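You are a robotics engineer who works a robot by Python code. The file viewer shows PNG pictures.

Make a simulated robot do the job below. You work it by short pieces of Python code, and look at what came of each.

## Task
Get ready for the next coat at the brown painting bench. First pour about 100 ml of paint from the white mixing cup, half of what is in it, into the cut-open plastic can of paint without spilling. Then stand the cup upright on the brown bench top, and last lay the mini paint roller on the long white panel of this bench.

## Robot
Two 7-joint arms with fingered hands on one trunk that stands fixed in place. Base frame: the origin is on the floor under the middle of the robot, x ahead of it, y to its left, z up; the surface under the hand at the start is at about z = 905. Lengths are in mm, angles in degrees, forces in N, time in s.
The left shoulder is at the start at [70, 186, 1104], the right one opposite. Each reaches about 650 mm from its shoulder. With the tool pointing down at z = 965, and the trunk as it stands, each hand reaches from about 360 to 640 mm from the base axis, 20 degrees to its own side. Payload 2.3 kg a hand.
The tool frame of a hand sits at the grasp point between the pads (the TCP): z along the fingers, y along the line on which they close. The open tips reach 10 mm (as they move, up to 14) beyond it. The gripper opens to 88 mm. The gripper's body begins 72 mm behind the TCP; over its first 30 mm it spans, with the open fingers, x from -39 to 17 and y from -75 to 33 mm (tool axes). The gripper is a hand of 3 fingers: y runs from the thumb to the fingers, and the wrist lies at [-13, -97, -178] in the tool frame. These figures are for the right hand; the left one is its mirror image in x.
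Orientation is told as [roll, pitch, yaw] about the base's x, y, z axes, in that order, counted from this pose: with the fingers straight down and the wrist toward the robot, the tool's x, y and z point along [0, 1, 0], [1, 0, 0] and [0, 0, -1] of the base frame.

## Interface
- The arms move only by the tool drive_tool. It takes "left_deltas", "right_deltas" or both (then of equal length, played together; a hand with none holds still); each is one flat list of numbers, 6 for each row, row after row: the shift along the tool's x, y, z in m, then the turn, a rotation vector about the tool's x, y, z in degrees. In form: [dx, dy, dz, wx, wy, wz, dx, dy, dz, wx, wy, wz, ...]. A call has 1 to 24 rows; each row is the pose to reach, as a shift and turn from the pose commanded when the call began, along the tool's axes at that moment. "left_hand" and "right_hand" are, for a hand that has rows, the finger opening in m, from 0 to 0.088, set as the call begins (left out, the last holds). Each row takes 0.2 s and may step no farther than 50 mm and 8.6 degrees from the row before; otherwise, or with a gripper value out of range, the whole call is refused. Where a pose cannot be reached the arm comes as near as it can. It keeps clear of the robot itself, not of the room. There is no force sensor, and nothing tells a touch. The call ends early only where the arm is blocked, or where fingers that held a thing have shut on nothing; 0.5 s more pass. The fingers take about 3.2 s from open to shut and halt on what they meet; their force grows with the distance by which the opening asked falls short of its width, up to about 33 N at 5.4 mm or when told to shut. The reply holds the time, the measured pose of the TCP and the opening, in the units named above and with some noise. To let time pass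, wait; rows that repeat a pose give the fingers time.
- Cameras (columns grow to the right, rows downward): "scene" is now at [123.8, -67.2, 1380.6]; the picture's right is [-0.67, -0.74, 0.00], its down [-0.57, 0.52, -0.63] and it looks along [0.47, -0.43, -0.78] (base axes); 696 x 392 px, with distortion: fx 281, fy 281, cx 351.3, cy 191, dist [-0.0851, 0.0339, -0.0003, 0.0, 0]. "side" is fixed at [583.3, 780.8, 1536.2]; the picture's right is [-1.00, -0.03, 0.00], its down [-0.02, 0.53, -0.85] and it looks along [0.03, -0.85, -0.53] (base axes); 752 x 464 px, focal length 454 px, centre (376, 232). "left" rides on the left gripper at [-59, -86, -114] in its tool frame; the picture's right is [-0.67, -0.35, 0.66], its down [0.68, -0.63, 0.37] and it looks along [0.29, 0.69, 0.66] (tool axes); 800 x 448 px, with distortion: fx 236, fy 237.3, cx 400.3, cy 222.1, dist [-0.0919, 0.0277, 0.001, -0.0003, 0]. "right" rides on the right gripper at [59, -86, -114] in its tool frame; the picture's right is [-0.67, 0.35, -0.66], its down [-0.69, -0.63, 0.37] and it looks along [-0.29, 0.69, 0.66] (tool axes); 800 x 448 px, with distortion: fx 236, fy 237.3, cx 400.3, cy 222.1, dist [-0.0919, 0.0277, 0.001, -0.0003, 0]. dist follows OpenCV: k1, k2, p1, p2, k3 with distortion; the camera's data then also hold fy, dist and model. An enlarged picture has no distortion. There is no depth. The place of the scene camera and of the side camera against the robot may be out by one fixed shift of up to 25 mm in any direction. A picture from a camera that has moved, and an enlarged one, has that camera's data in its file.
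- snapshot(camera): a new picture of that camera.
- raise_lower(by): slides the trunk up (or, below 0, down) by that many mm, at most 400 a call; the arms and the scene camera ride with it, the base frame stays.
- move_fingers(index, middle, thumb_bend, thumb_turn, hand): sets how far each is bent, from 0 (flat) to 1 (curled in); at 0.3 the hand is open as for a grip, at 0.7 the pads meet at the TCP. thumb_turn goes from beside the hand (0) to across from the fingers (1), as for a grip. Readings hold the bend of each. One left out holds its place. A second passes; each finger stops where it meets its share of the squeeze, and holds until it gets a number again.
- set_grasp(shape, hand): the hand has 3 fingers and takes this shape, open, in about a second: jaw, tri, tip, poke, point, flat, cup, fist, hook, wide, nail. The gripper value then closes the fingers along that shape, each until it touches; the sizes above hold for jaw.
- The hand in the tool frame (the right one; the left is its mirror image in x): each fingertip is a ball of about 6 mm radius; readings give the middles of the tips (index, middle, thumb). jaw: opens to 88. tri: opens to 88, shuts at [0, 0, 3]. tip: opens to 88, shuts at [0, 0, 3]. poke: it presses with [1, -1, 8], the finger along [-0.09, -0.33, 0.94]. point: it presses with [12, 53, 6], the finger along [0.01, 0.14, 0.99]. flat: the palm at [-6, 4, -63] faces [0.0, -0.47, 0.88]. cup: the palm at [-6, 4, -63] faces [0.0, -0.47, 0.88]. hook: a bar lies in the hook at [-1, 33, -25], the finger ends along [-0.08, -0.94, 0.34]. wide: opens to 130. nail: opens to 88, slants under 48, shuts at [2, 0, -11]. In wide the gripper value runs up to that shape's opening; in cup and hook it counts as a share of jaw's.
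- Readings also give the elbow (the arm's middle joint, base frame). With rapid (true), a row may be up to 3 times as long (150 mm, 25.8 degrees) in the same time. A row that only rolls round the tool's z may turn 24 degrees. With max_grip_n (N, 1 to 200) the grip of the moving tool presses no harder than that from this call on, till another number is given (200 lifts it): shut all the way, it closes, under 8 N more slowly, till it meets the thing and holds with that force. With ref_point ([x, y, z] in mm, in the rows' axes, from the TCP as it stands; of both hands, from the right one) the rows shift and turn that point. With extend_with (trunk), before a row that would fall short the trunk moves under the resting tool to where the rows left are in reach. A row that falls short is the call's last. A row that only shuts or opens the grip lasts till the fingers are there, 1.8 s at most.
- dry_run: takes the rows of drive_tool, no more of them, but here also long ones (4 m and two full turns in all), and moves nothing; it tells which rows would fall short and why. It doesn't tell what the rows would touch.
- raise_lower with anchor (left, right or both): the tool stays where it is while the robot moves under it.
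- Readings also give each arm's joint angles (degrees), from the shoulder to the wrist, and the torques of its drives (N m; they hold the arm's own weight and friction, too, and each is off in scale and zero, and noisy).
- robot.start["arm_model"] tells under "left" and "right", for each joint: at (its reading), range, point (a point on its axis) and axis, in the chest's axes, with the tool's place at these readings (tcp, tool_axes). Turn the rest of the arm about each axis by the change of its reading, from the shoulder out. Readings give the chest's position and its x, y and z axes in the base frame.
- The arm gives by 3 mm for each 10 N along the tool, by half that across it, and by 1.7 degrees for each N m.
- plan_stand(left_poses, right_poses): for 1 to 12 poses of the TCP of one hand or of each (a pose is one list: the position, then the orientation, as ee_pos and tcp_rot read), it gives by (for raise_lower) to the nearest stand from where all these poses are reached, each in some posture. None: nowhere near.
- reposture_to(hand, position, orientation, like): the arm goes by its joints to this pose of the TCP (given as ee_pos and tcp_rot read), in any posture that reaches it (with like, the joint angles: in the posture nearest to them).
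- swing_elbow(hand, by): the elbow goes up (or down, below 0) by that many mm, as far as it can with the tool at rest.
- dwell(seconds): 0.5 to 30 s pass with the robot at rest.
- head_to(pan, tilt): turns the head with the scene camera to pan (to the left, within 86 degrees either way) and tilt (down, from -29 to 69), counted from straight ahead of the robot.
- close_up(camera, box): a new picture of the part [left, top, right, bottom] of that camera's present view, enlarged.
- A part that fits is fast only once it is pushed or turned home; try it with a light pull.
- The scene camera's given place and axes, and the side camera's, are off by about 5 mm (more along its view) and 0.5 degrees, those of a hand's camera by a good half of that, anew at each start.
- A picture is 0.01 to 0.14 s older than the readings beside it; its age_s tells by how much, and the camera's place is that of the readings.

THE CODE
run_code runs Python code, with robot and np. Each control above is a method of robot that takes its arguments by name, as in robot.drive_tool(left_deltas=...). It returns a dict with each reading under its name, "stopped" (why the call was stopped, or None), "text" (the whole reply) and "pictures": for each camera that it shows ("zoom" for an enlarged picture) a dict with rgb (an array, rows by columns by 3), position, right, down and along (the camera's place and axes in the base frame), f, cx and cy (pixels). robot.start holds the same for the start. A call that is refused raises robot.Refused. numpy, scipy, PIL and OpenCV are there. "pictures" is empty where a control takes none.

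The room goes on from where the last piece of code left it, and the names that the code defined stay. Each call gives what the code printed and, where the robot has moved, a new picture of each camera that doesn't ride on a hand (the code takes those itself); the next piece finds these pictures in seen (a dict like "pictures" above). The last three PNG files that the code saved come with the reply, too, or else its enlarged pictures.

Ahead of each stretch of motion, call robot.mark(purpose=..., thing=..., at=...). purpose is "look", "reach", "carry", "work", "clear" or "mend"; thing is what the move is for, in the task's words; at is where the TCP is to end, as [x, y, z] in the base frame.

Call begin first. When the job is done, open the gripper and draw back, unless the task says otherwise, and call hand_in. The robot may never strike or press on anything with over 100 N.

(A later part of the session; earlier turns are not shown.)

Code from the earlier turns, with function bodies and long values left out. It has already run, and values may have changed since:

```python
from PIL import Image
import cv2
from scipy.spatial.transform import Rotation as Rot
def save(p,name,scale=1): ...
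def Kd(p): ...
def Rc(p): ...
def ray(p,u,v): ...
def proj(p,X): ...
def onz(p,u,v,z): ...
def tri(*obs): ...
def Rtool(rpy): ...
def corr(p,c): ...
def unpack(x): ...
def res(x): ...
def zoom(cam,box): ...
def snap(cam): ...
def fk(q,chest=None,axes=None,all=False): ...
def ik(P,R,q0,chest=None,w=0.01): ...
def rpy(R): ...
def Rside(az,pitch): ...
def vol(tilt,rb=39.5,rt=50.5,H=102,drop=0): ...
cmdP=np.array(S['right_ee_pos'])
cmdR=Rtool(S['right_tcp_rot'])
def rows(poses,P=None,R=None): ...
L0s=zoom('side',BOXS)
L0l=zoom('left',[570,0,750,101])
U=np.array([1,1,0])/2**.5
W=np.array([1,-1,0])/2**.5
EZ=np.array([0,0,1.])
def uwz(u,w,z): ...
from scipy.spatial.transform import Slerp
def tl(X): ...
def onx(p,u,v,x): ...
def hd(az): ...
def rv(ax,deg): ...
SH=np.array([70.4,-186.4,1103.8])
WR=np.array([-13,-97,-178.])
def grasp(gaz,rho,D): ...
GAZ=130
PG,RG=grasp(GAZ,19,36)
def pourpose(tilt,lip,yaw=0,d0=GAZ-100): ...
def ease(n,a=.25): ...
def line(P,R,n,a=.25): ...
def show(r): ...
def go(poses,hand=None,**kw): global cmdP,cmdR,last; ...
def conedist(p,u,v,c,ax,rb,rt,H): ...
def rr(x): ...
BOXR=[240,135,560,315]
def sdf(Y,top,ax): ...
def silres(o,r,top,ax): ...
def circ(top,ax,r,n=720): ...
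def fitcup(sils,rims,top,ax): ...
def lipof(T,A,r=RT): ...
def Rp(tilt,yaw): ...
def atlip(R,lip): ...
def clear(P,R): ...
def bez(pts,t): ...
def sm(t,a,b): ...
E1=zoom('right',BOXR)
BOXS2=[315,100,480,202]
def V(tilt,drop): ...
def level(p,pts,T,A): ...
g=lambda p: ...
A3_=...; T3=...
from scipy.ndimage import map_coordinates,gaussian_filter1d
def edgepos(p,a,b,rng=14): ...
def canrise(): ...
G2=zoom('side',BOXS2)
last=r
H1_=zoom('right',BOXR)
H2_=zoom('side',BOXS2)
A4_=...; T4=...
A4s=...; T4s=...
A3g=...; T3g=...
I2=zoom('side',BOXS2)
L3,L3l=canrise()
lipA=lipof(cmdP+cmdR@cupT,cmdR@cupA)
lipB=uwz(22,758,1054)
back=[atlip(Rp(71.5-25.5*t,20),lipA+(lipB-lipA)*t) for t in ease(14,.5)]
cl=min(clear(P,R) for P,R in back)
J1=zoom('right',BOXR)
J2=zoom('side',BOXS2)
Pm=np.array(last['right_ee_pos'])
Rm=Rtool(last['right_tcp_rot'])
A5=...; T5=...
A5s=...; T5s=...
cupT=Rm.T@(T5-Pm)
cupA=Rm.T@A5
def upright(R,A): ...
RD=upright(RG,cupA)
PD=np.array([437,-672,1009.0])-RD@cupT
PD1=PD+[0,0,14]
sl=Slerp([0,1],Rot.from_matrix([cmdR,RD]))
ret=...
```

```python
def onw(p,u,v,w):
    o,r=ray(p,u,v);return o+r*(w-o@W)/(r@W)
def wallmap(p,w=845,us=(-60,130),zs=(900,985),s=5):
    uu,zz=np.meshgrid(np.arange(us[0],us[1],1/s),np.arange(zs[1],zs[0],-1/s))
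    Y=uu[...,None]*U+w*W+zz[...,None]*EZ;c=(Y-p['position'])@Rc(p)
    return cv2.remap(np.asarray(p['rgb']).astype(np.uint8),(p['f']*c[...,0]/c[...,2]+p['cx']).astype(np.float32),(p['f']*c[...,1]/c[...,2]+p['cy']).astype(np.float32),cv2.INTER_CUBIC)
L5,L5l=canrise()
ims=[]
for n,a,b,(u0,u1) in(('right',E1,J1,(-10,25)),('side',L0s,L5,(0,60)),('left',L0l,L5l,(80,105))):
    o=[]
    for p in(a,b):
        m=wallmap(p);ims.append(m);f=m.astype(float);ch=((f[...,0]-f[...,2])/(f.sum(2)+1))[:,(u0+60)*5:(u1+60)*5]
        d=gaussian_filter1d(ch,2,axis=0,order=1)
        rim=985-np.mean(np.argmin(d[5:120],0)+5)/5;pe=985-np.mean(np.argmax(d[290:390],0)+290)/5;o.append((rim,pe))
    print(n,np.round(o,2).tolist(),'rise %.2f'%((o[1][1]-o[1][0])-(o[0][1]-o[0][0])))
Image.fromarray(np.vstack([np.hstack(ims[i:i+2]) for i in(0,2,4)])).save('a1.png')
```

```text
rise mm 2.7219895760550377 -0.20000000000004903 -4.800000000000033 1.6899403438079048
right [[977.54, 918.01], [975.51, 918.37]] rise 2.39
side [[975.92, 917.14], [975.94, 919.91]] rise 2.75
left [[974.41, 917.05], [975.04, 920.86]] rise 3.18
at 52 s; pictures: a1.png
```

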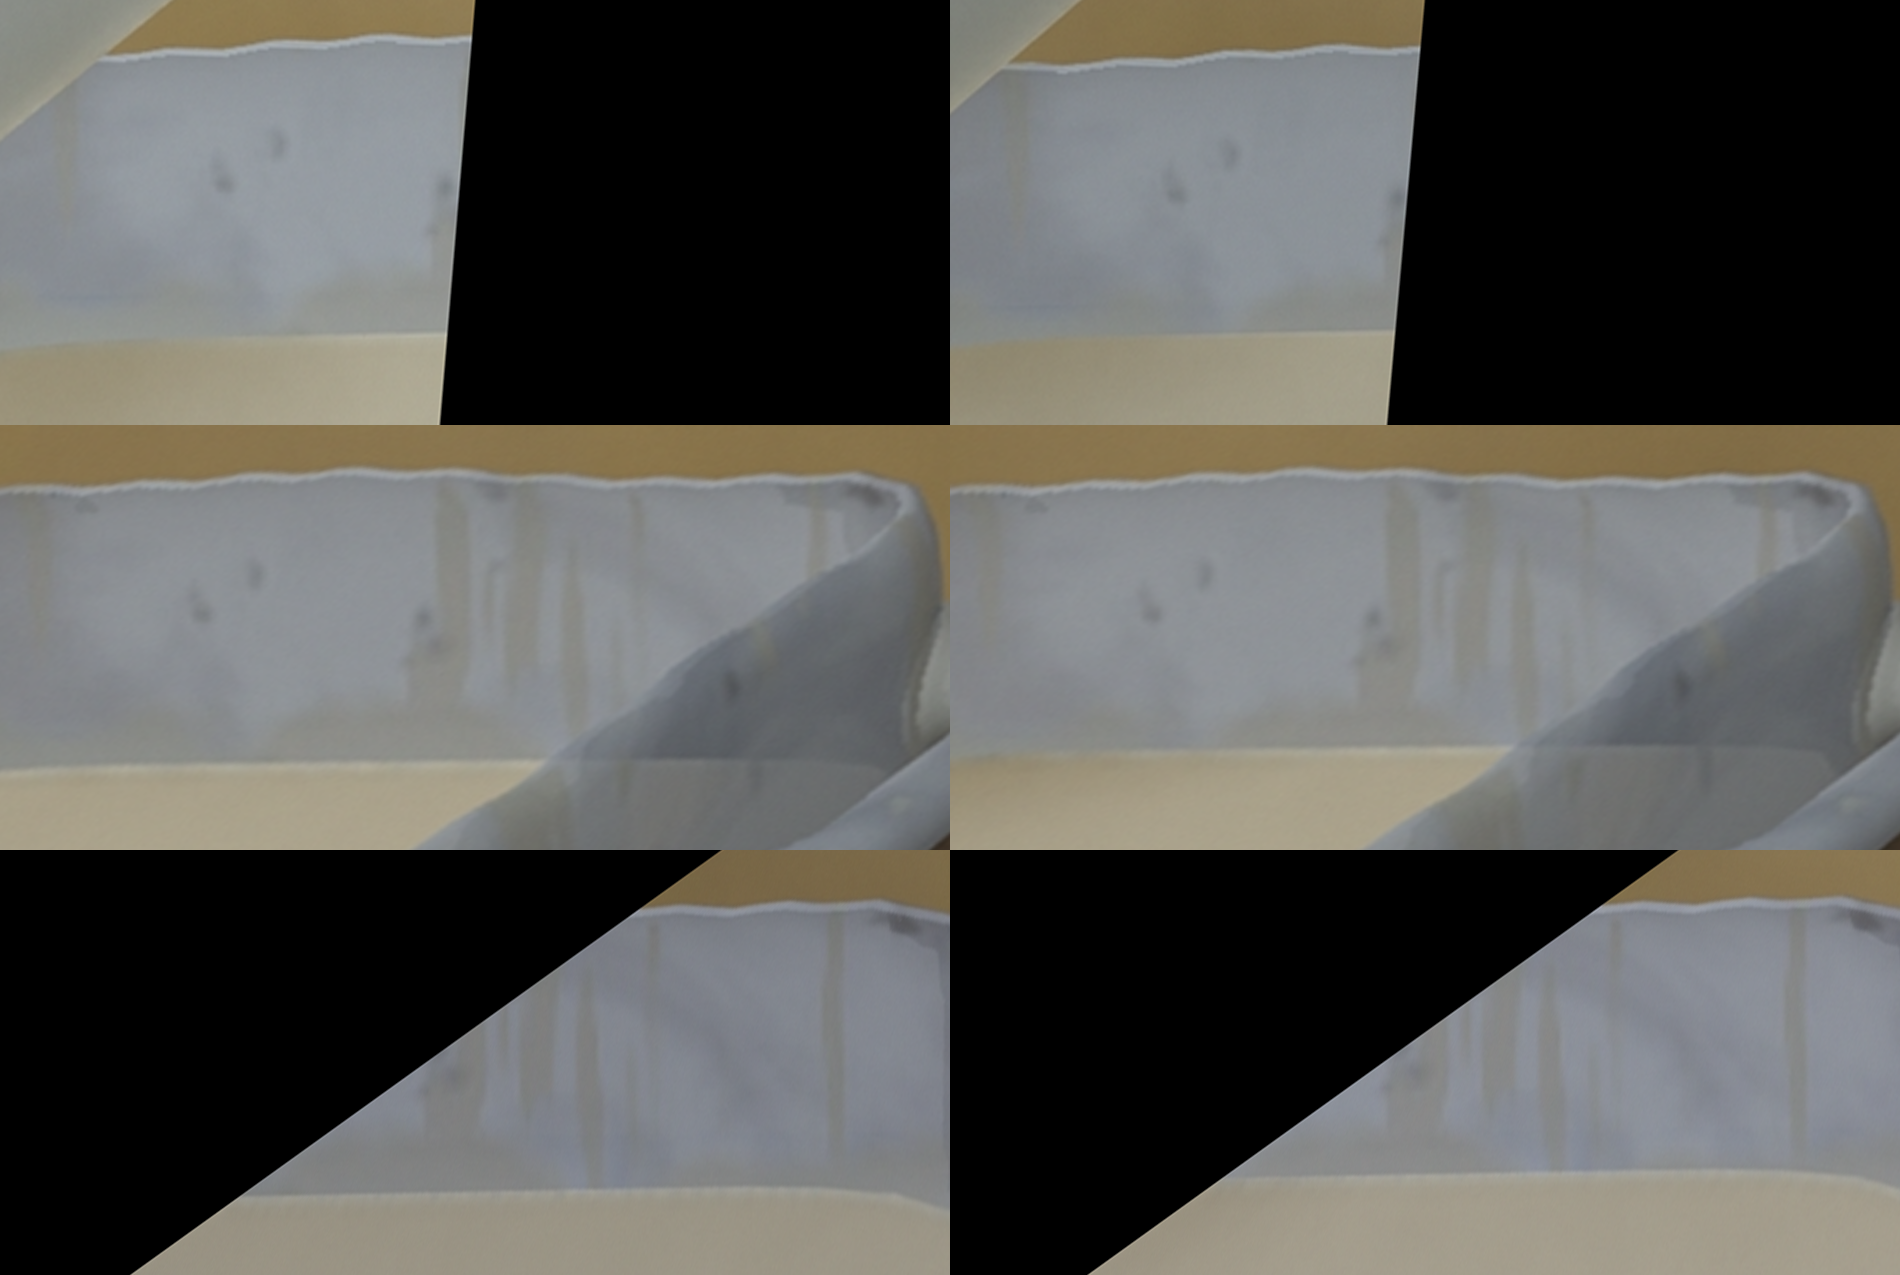

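```python
robot.mark(purpose='carry',thing='white mixing cup',at=[float(x) for x in PD])
go(ret)
K1=zoom('right',BOXR);K2=zoom('side',[355,85,505,178])
save(K1,'a1.png',1.5);save(K2,'a2.png',1.5)
```

```text
{'stopped': None, 'clock': 57.8, 'right_ee_pos': [412.2, -638.3, 984.7], 'right_tcp_rot': [-4.6, -17.0, -48.6], 'right_gripper_width': 0.0, 'right_fingertips': [[5.0, 4.4, 3.1], [-9.1, 3.9, 1.2], [0.3, -5.9, 2.4]], 'right_joint angles': [111.1, 31.8, -69.2, 51.9, -86.0, 31.4, 126.3], 'right_joint torques': [5.44, -2.32, -2.33, -2.19, 0.31, -0.53, 0.05], 'right_elbow': [244.1, -324.5, 1163.2], 'chest position': [4.1, -4.6, 1104.5]}
cmd [ 411.5 -639.7  984.5] [ -4.4 -16.9 -48.6]
at 58 s; pictures: scene, side, a1.png, a2.png
```

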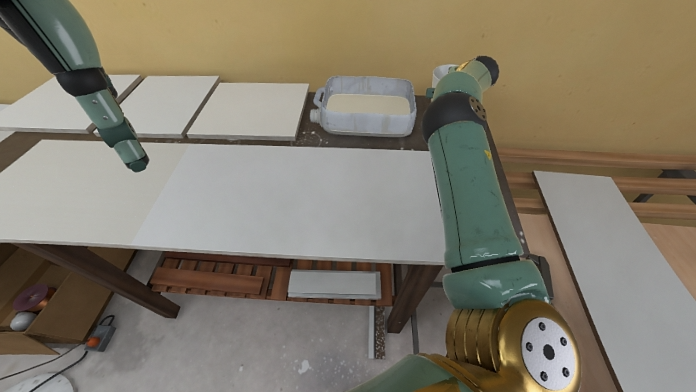

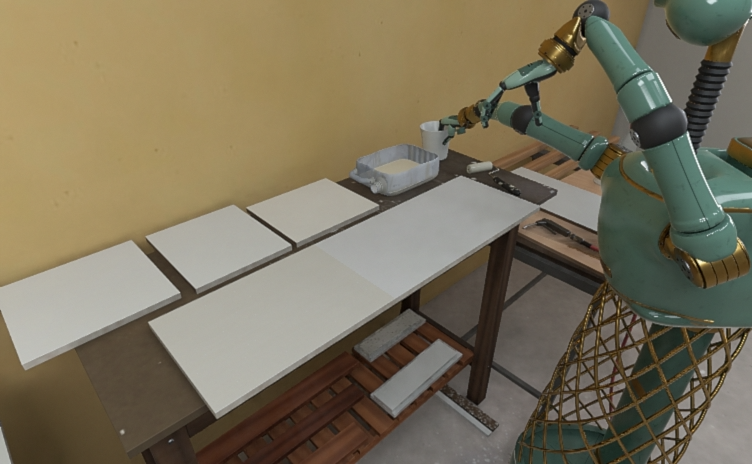

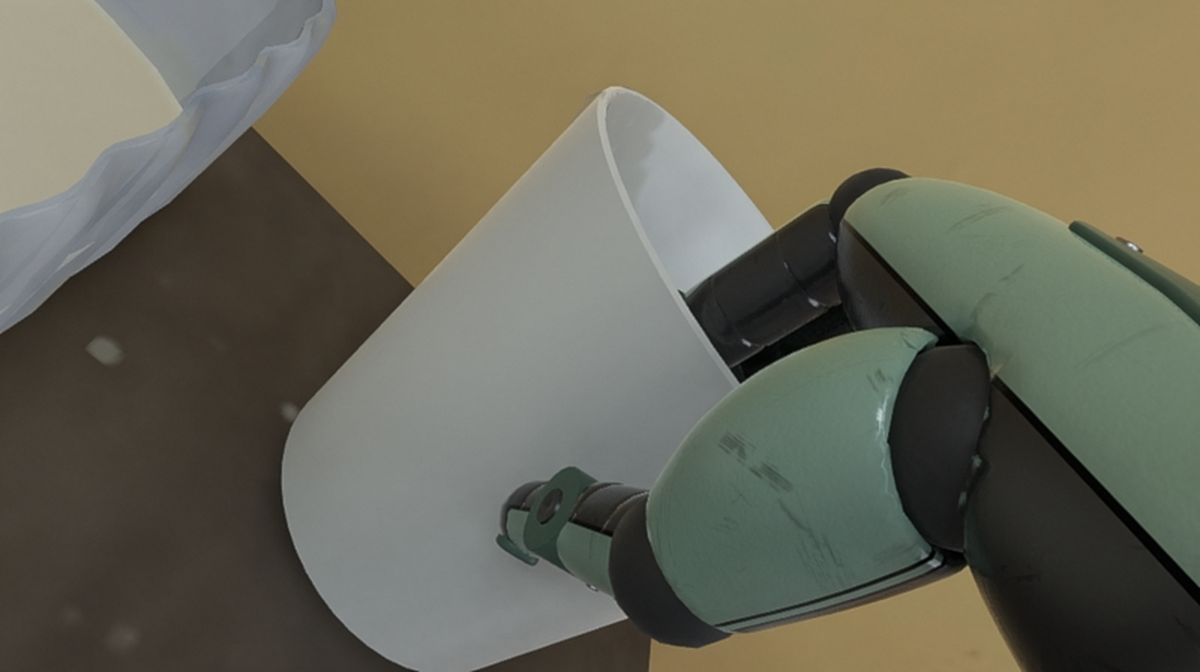

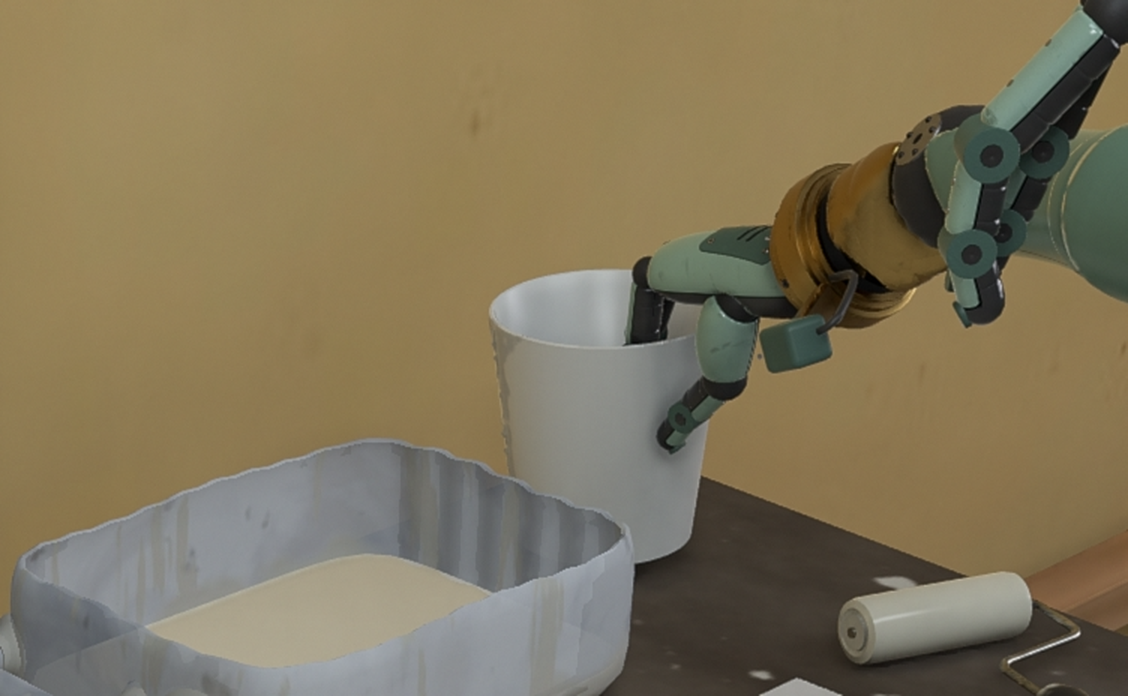

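```python
Pm=np.array(last['right_ee_pos']);Rm=Rtool(last['right_tcp_rot'])
T6,A6=fitcup([(K1,np.array([(560,137),(490,210),(415,288),(360,346),(305,406),(281,475),(295,547),(332,612),(385,659),(490,661),(550,643),(610,625)])/1.5)],[(K1,np.array([(615,86),(650,99),(690,130),(730,175),(762,216),(597,115),(607,170),(634,235),(674,305),(715,364)])/1.5)],Pm+Rm@cupT,Rm@cupA)
T6s,A6s=fitcup([(K2,np.array([(706,440),(699,490),(693,530),(675,553),(645,562)])/1.5)],[(K2,np.array([(488,312),(503,292),(545,275),(590,269),(625,269),(510,336),(550,346),(600,348),(650,345),(690,336)])/1.5)],T6,A6)
assert A6[2]>np.cos(np.radians(9))
cupT=Rm.T@(T6-Pm);cupA=Rm.T@A6
RD=upright(cmdR,cupA);PD=np.r_[cmdP[:2],1008.0-(RD@cupT)[2]]
print(PD,rpy(RD));assert 963<PD[2]<976
robot.mark(purpose='carry',thing='white mixing cup',at=[float(x) for x in PD])
go(line(PD,RD,6,.4))
K3=zoom('right',BOXR);K4=zoom('side',[355,85,505,178])
save(K3,'a1.png',1.5);save(K4,'a2.png',1.5)
```

```text
top [ 434.4 -674.7 1022.9] tilt 2.3 az 8.8 rms 0.29
top [ 435.5 -668.4 1027.1] tilt 3.6 az 2.6 rms 0.36
[ 411.5 -639.7  969.2] [ -2.5 -18.3 -49.2]
{'stopped': None, 'clock': 59.2, 'right_ee_pos': [411.8, -637.6, 971.0], 'right_tcp_rot': [-2.5, -18.3, -49.2], 'right_gripper_width': 0.0, 'right_fingertips': [[5.0, 4.4, 3.1], [-9.1, 3.9, 1.2], [0.3, -5.9, 2.4]], 'right_joint angles': [111.0, 32.8, -64.9, 54.0, -79.7, 28.9, 118.3], 'right_joint torques': [4.71, -2.09, -2.24, -2.46, 0.25, -0.34, 0.07], 'right_elbow': [240.0, -328.0, 1160.4], 'chest position': [3.9, -4.5, 1104.6]}
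cmd [ 411.5 -639.7  969.2] [ -2.5 -18.3 -49.2]
at 60 s; pictures: scene, side, a1.png, a2.png
```

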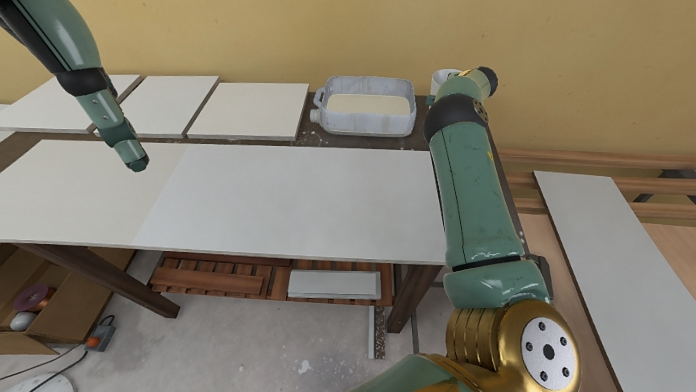

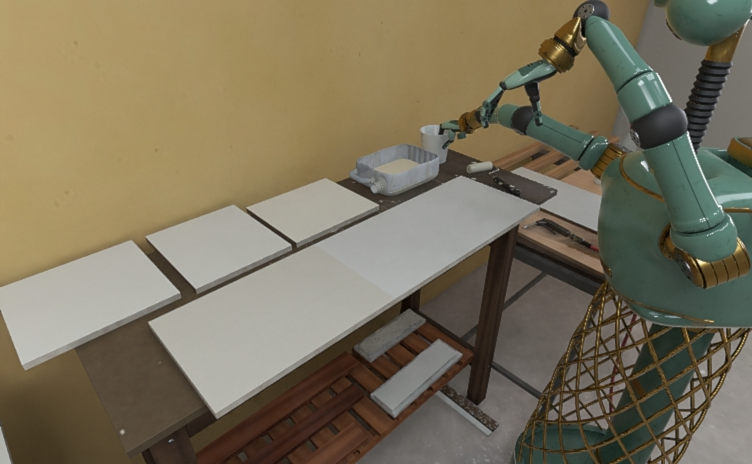

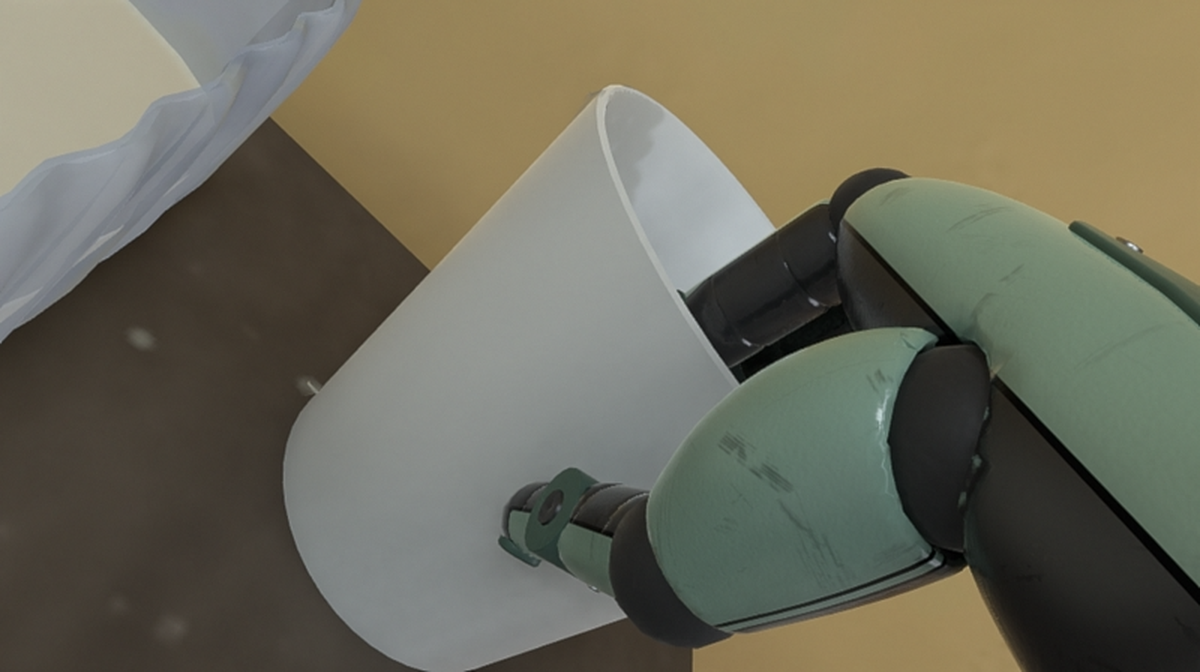

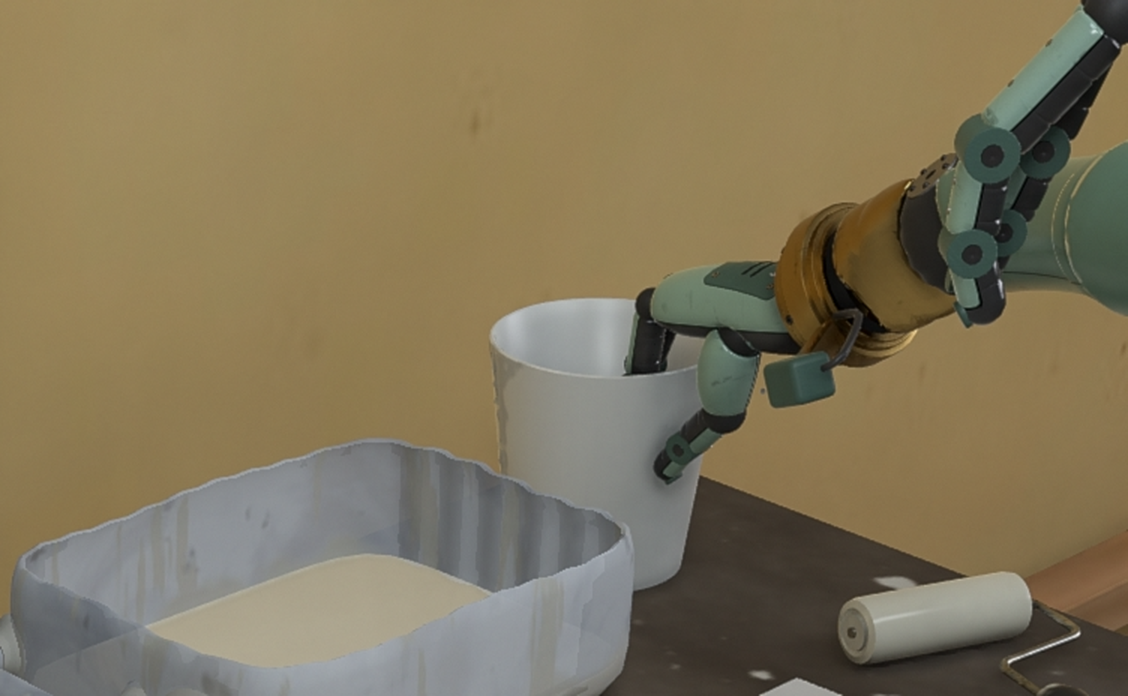

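```python
UP=cmdP+72*EZ+10*hd(GAZ)
robot.mark(purpose='clear',thing='white mixing cup',at=[float(x) for x in UP])
go([(cmdP,cmdR)],hand=0.024)
go(line(UP,cmdR,6),hand=0.036)
M1=zoom('right',[187,174,507,354]);M2=zoom('side',[400,105,560,204]);M0=snap('right')
save(M1,'a1.png',2);save(M2,'a2.png',2);save(M0,'a0.png',1.5)
HA=np.array([202.5,-405.1,915.7]);HB=np.array([258.8,-513.5,917.3]);hdv=(HB-HA)/np.linalg.norm(HB-HA);haz=np.degrees(np.arctan2(hdv[1],hdv[0]))
PH=HB-28*hdv;PH[2]=918
PL=uwz(35,465,934)
for yaw in (haz+90,haz-90):
    R=Rtool([0,0,yaw]);R2=Rtool([0,0,yaw+40])
    path=[(PH+60*EZ,R),(PH,R),(PH+60*EZ,R),(PL+45*EZ,R2),(PL,R2),(PL+120*EZ,R2)]
    print(yaw,robot.dry_run(right_deltas=rows(path))['text'])
    q=np.array(last['right_joint angles'])
    for P,R_ in line(*path[0],12): q,e=ik(P,R_,q)
    for P,R_ in path:
        q,e=ik(P,R_,q);print(P,q,round(e,1),fk(q,all=True)[2][[3,5]].ravel())
```

```text
{'stopped': None, 'clock': 61.0, 'right_ee_pos': [411.3, -637.6, 970.5], 'right_tcp_rot': [-2.6, -18.4, -49.2], 'right_gripper_width': 24.5, 'right_fingertips': [[4.8, 18.1, 4.5], [-9.1, 16.8, 2.6], [0.1, -19.0, 1.1]], 'right_joint angles': [110.9, 33.0, -64.7, 53.9, -79.4, 28.7, 118.0], 'right_joint torques': [4.43, -1.95, -1.92, -2.15, 0.19, -0.22, 0.08], 'right_elbow': [242.7, -329.5, 1160.5], 'chest position': [5.0, -4.2, 1104.5]}
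cmd [ 411.5 -639.7  969.2] [ -2.5 -18.3 -49.2]
{'stopped': None, 'clock': 62.7, 'right_ee_pos': [404.5, -630.6, 1043.2], 'right_tcp_rot': [-2.6, -18.4, -49.2], 'right_gripper_width': 36.0, 'right_fingertips': [[4.5, 24.2, 2.9], [-8.1, 24.6, 2.5], [-0.6, -25.0, 2.0]], 'right_joint angles': [119.9, 28.0, -75.9, 56.1, -89.7, 36.9, 129.1], 'right_joint torques': [5.06, -3.52, -2.03, -1.52, 0.3, -0.37, 0.01], 'right_elbow': [238.0, -312.6, 1196.3], 'chest position': [5.0, -4.1, 1104.5]}
cmd [ 405.1 -632.1 1041.2] [ -2.5 -18.3 -49.2]
27.44613248416035 every row is in reach
right fingertips at the last pose, as now bent (base frame): [[358.0, -279.0, 1051.0], [370.0, -284.0, 1051.0], [343.0, -326.0, 1052.0]]
[ 245.9 -488.7  978. ] [ 141.5   38.4  -79.1   76.4 -115.    87.7   48.1] 0.0 [ 176.8 -346.  1230.5  165.8 -544.6 1155.9]
[ 245.9 -488.7  918. ] [ 135.8   44.6  -70.8   78.1 -112.8   79.7   41.9] 0.0 [ 178.9 -362.4 1204.3  165.8 -544.6 1095.9]
[ 245.9 -488.7  978. ] [ 141.7   38.4  -79.    76.4 -115.3   87.5   48.1] 0.0 [ 176.3 -346.1 1230.8  165.8 -544.6 1155.9]
[ 353.6 -304.1  979. ] [ 135.2    6.8  -51.7   92.4 -117.8   85.8   38.1] 0.0 [ 239.  -231.4 1253.4  328.2 -398.4 1156.9]
[ 353.6 -304.1  934. ] [ 129.3    9.5  -48.1   94.  -114.2   80.1   32.5] 0.0 [ 252.5 -241.1 1233.   328.2 -398.4 1111.9]
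[ 353.6 -304.1 1054. ] [ 142.5    4.1  -56.8   84.2 -121.7   96.9   48.5] 0.0 [ 218.5 -221.9 1276.   328.2 -398.4 1231.9]
-152.55386751583964 right hand would fall short: row 1, 2, 3, 4, 5, 6 (row 1: joint 7 at its end (1 is at the shoulder); short by 151.0 mm and 70.0 degrees; another posture of the arm reaches the last pose; with extend_with the robot looks for a place from which the rows are in reach)
right fingertips at the last pose, as now bent (base frame): [[348.0, -327.0, 1051.0], [336.0, -322.0, 1051.0], [363.0, -280.0, 1052.0]]
[ 245.9 -488.7  978. ] [146.5  26.5 -36.8  83.6 -35.1 -71.5 124.6] 0.0 [ 195.3 -300.9 1259.1  326.  -432.7 1155.8]
[ 245.9 -488.7  918. ] [137.1  30.2 -33.7  85.2 -35.4 -62.3 130.2] 0.0 [ 214.6 -312.5 1230.9  326.  -432.7 1095.8]
[ 245.9 -488.7  978. ] [146.4  26.5 -36.9  83.6 -34.9 -71.4 124.5] 0.0 [ 195.6 -300.6 1259.1  326.  -432.7 1155.8]
[ 353.6 -304.1  979. ] [147.9  -0.6  -6.2 101.6 -35.4 -63.7 128.2] 0.0 [ 211.4 -186.5 1285.3  379.  -209.7 1156.8]
[ 353.6 -304.1  934. ] [140.3  -1.3  -6.9 103.2 -36.7 -55.8 133.5] 0.0 [ 234.2 -183.8 1265.1  379.  -209.7 1111.8]
[ 353.6 -304.1 1054. ] [157.   -0.1  -5.8  93.6 -33.6 -78.1 118.5] 0.0 [ 180.8 -188.3 1305.4  379.  -209.7 1231.8]
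at 63 s; pictures: scene, side, a1.png, a2.png, a0.png
```

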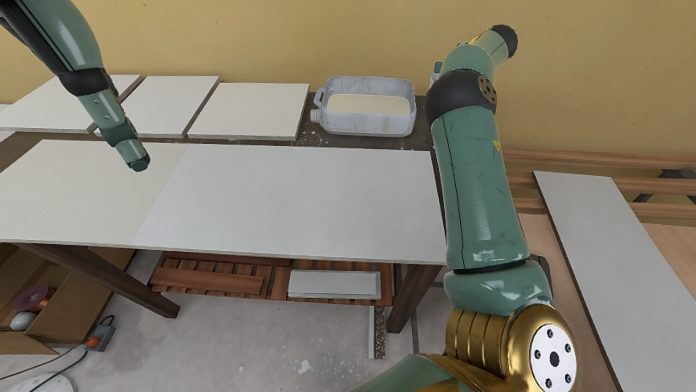

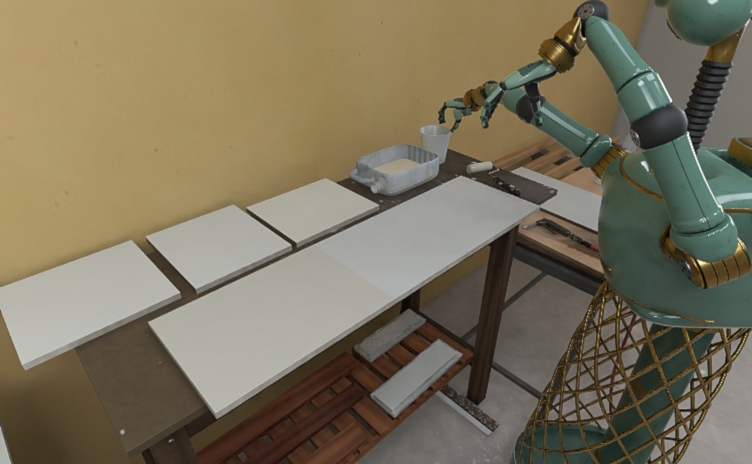

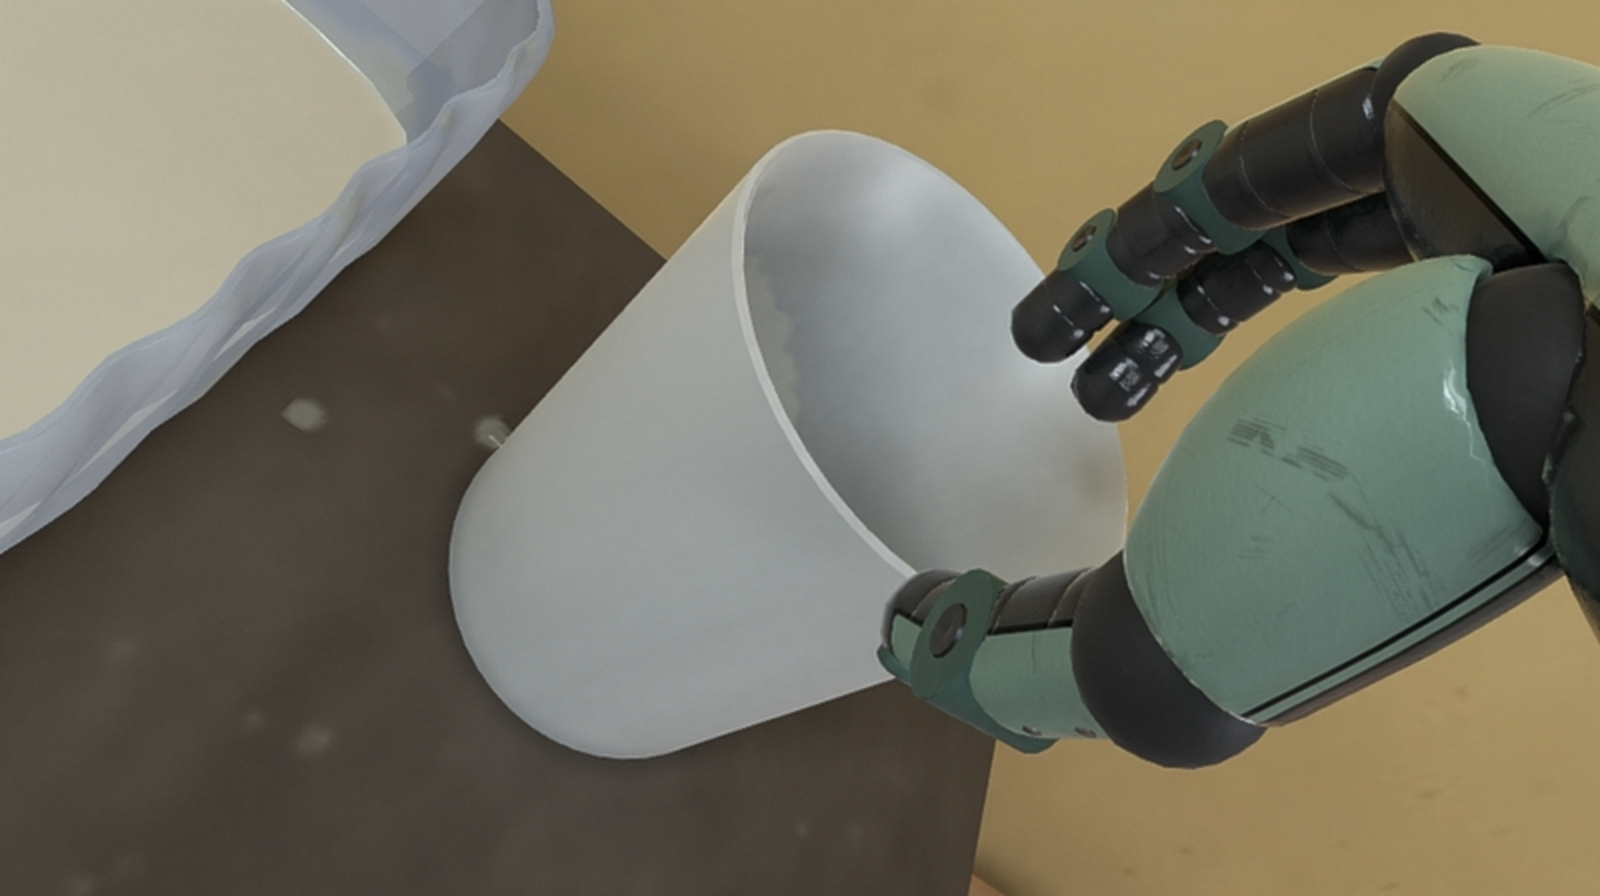

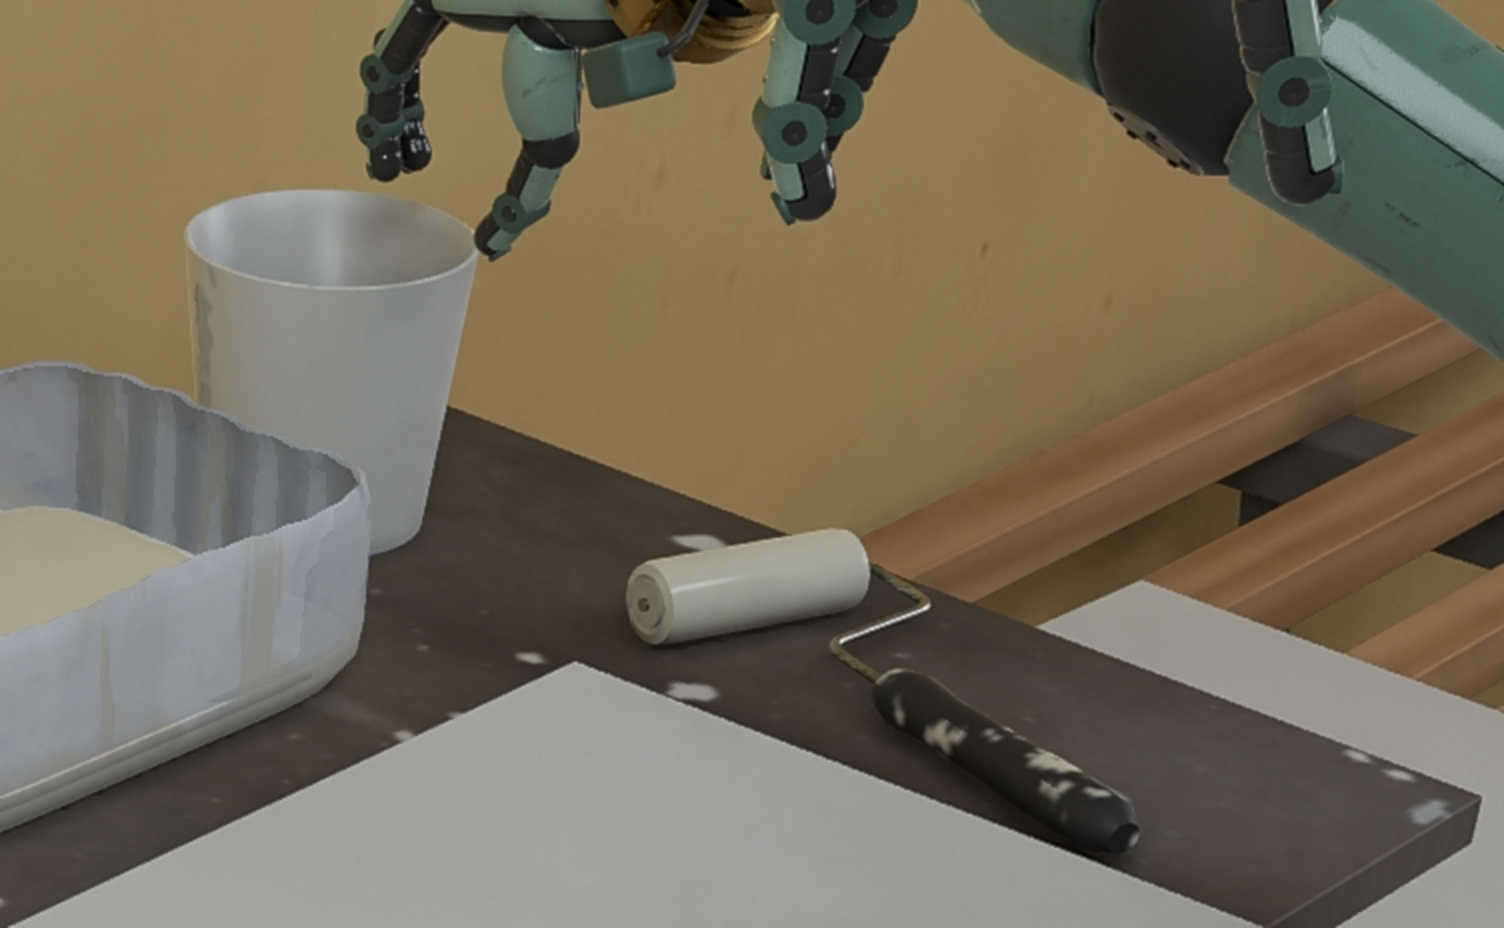

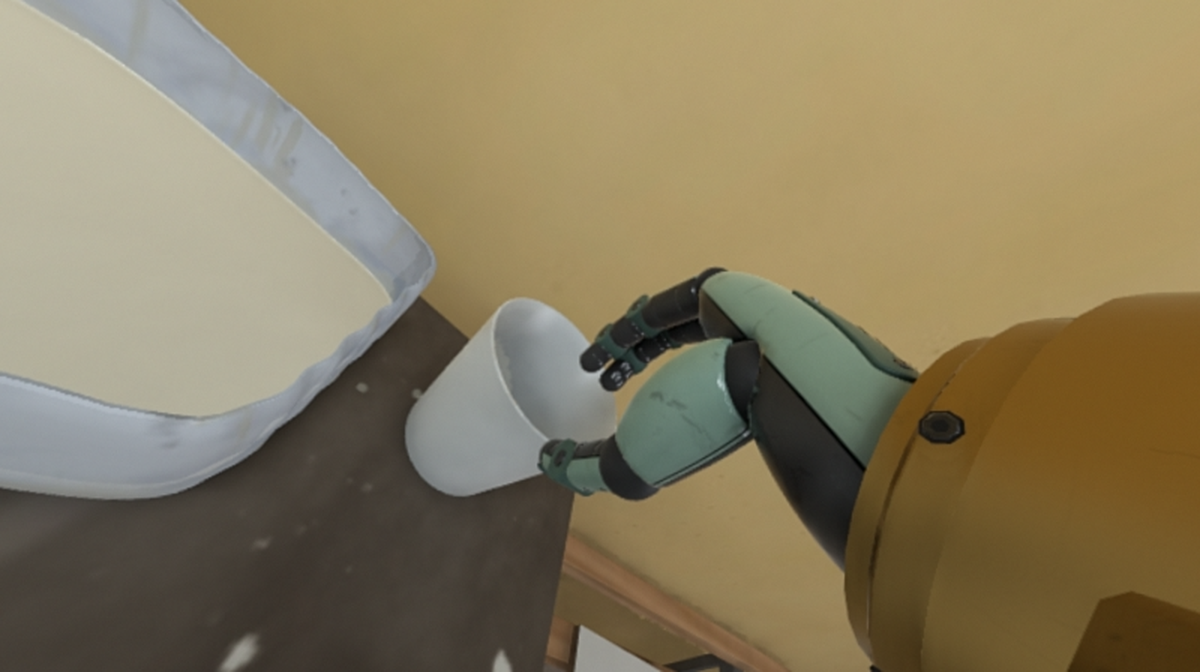

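```python
RH=Rtool([0,0,haz+90]);PH1=PH+40*EZ
sl=Slerp([0,1],Rot.from_matrix([cmdR,RH]))
pth=[(bez([cmdP,cmdP+[-60,55,3],PH1+[8,-8,65],PH1],t),sl(min(t,1)).as_matrix()) for t in ease(14)]
print(robot.dry_run(right_deltas=rows(pth))['text'])
robot.mark(purpose='reach',thing='mini paint roller',at=[float(x) for x in PH])
go(pth,hand=0.046)
N1=zoom('right',[190,215,570,428]);N2=zoom('side',[440,130,565,207])
for p,n in((N1,'a1.png'),(N2,'a2.png')):
    im=np.array(Image.fromarray(np.asarray(p['rgb']).astype(np.uint8)).resize((p['rgb'].shape[1]*2,p['rgb'].shape[0]*2),Image.LANCZOS))
    for u,v in proj(p,[HA,HB,PH-EZ])*2: cv2.circle(im,(int(u),int(v)),4,(255,0,0),-1)
    Image.fromarray(im).save(n)
```

```text
every row is in reach
right fingertips at the last pose, as now bent (base frame): [[265.0, -472.0, 955.0], [271.0, -485.0, 955.0], [224.0, -499.0, 956.0]]
{'stopped': None, 'clock': 66.5, 'right_ee_pos': [246.2, -486.9, 958.5], 'right_tcp_rot': [-0.2, -0.2, 27.5], 'right_gripper_width': 45.0, 'right_fingertips': [[4.8, 28.9, 3.6], [-8.2, 28.7, 3.9], [-0.6, -29.9, 2.2]], 'right_joint angles': [143.7, 39.7, -76.3, 79.9, -117.2, 82.4, 45.3], 'right_joint torques': [2.35, -4.52, -1.13, -1.84, 0.24, 0.33, 0.02], 'right_elbow': [169.8, -348.6, 1231.7], 'chest position': [4.1, -3.8, 1104.4]}
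cmd [ 245.9 -488.7  958. ] [ 0.   0.  27.4]
at 67 s; pictures: scene, side, a1.png, a2.png
```

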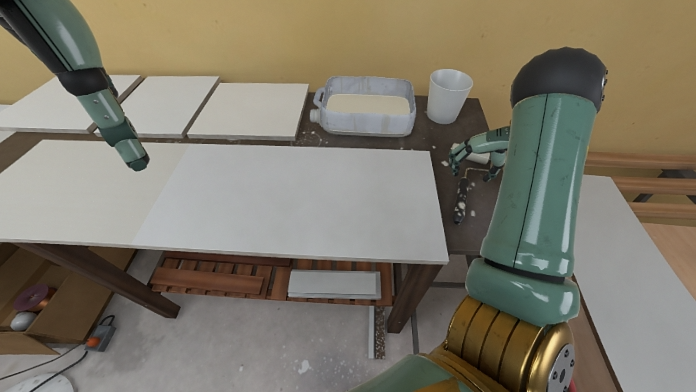

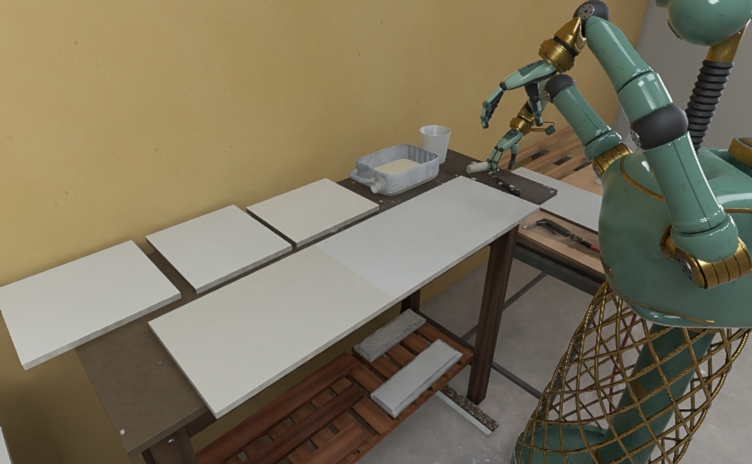

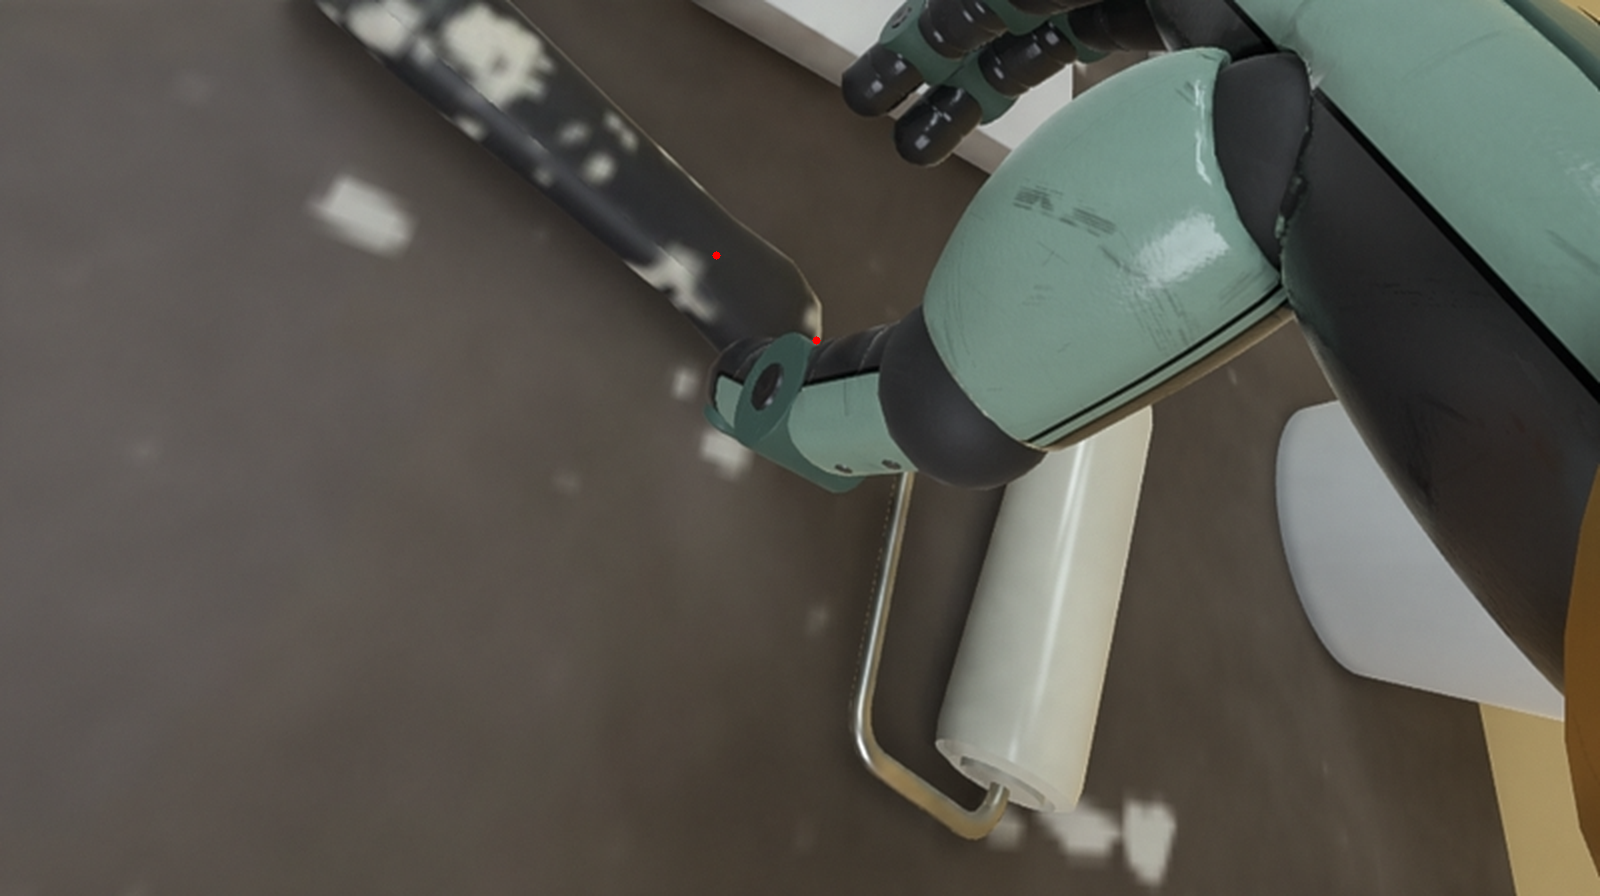

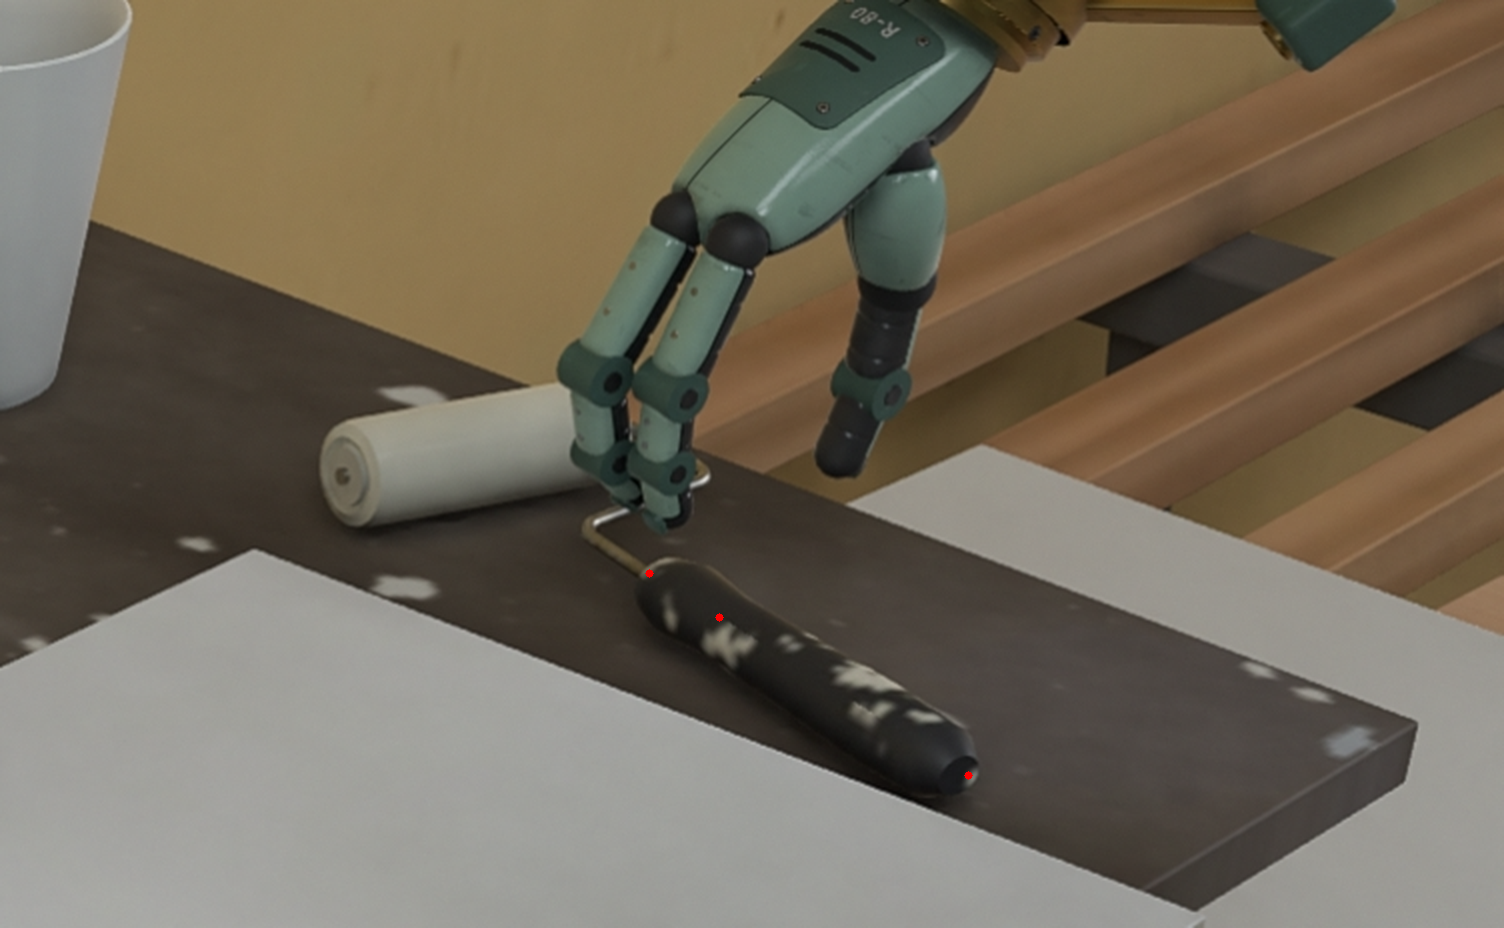

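```python
PH=PH+np.array([-.7,-1,0])
robot.mark(purpose='reach',thing='mini paint roller',at=[float(x) for x in PH])
go(line(PH,RH,5),hand=0.038)
go([(PH,RH)],hand=0.0,max_grip_n=18)
BOXN=[170,165,590,400]
O1=zoom('right',BOXN);O2=zoom('side',[440,130,565,207]);save(O1,'a1.png',1.5);save(O2,'a2.png',1.5)
```

```text
{'stopped': None, 'clock': 67.9, 'right_ee_pos': [246.5, -488.5, 918.1], 'right_tcp_rot': [-0.2, -0.3, 27.5], 'right_gripper_width': 35.8, 'right_fingertips': [[6.0, 25.4, 3.9], [-9.7, 24.2, 2.6], [0.2, -26.3, 2.7]], 'right_joint angles': [141.0, 44.8, -70.8, 80.4, -116.6, 76.5, 41.6], 'right_joint torques': [2.34, -5.51, -1.11, -1.59, 0.23, 0.28, 0.03], 'right_elbow': [169.2, -364.8, 1214.4], 'chest position': [3.5, -4.7, 1104.2]}
cmd [ 245.2 -489.7  918. ] [ 0.   0.  27.4]
{'stopped': None, 'clock': 69.5, 'right_ee_pos': [246.2, -488.7, 917.7], 'right_tcp_rot': [-0.2, -0.2, 27.5], 'right_gripper_width': 15.2, 'right_fingertips': [[4.2, 13.5, 2.3], [-10.0, 14.3, 2.1], [0.5, -14.1, 2.0]], 'right_joint angles': [141.0, 44.8, -70.8, 80.5, -116.6, 76.4, 41.5], 'right_joint torques': [2.84, -5.61, -0.96, -1.51, 0.24, 0.32, 0.01], 'right_elbow': [169.2, -364.8, 1214.4], 'chest position': [3.4, -4.8, 1104.1]}
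cmd [ 245.2 -489.7  918. ] [ 0.   0.  27.4]
at 70 s; pictures: scene, side, a1.png, a2.png
```

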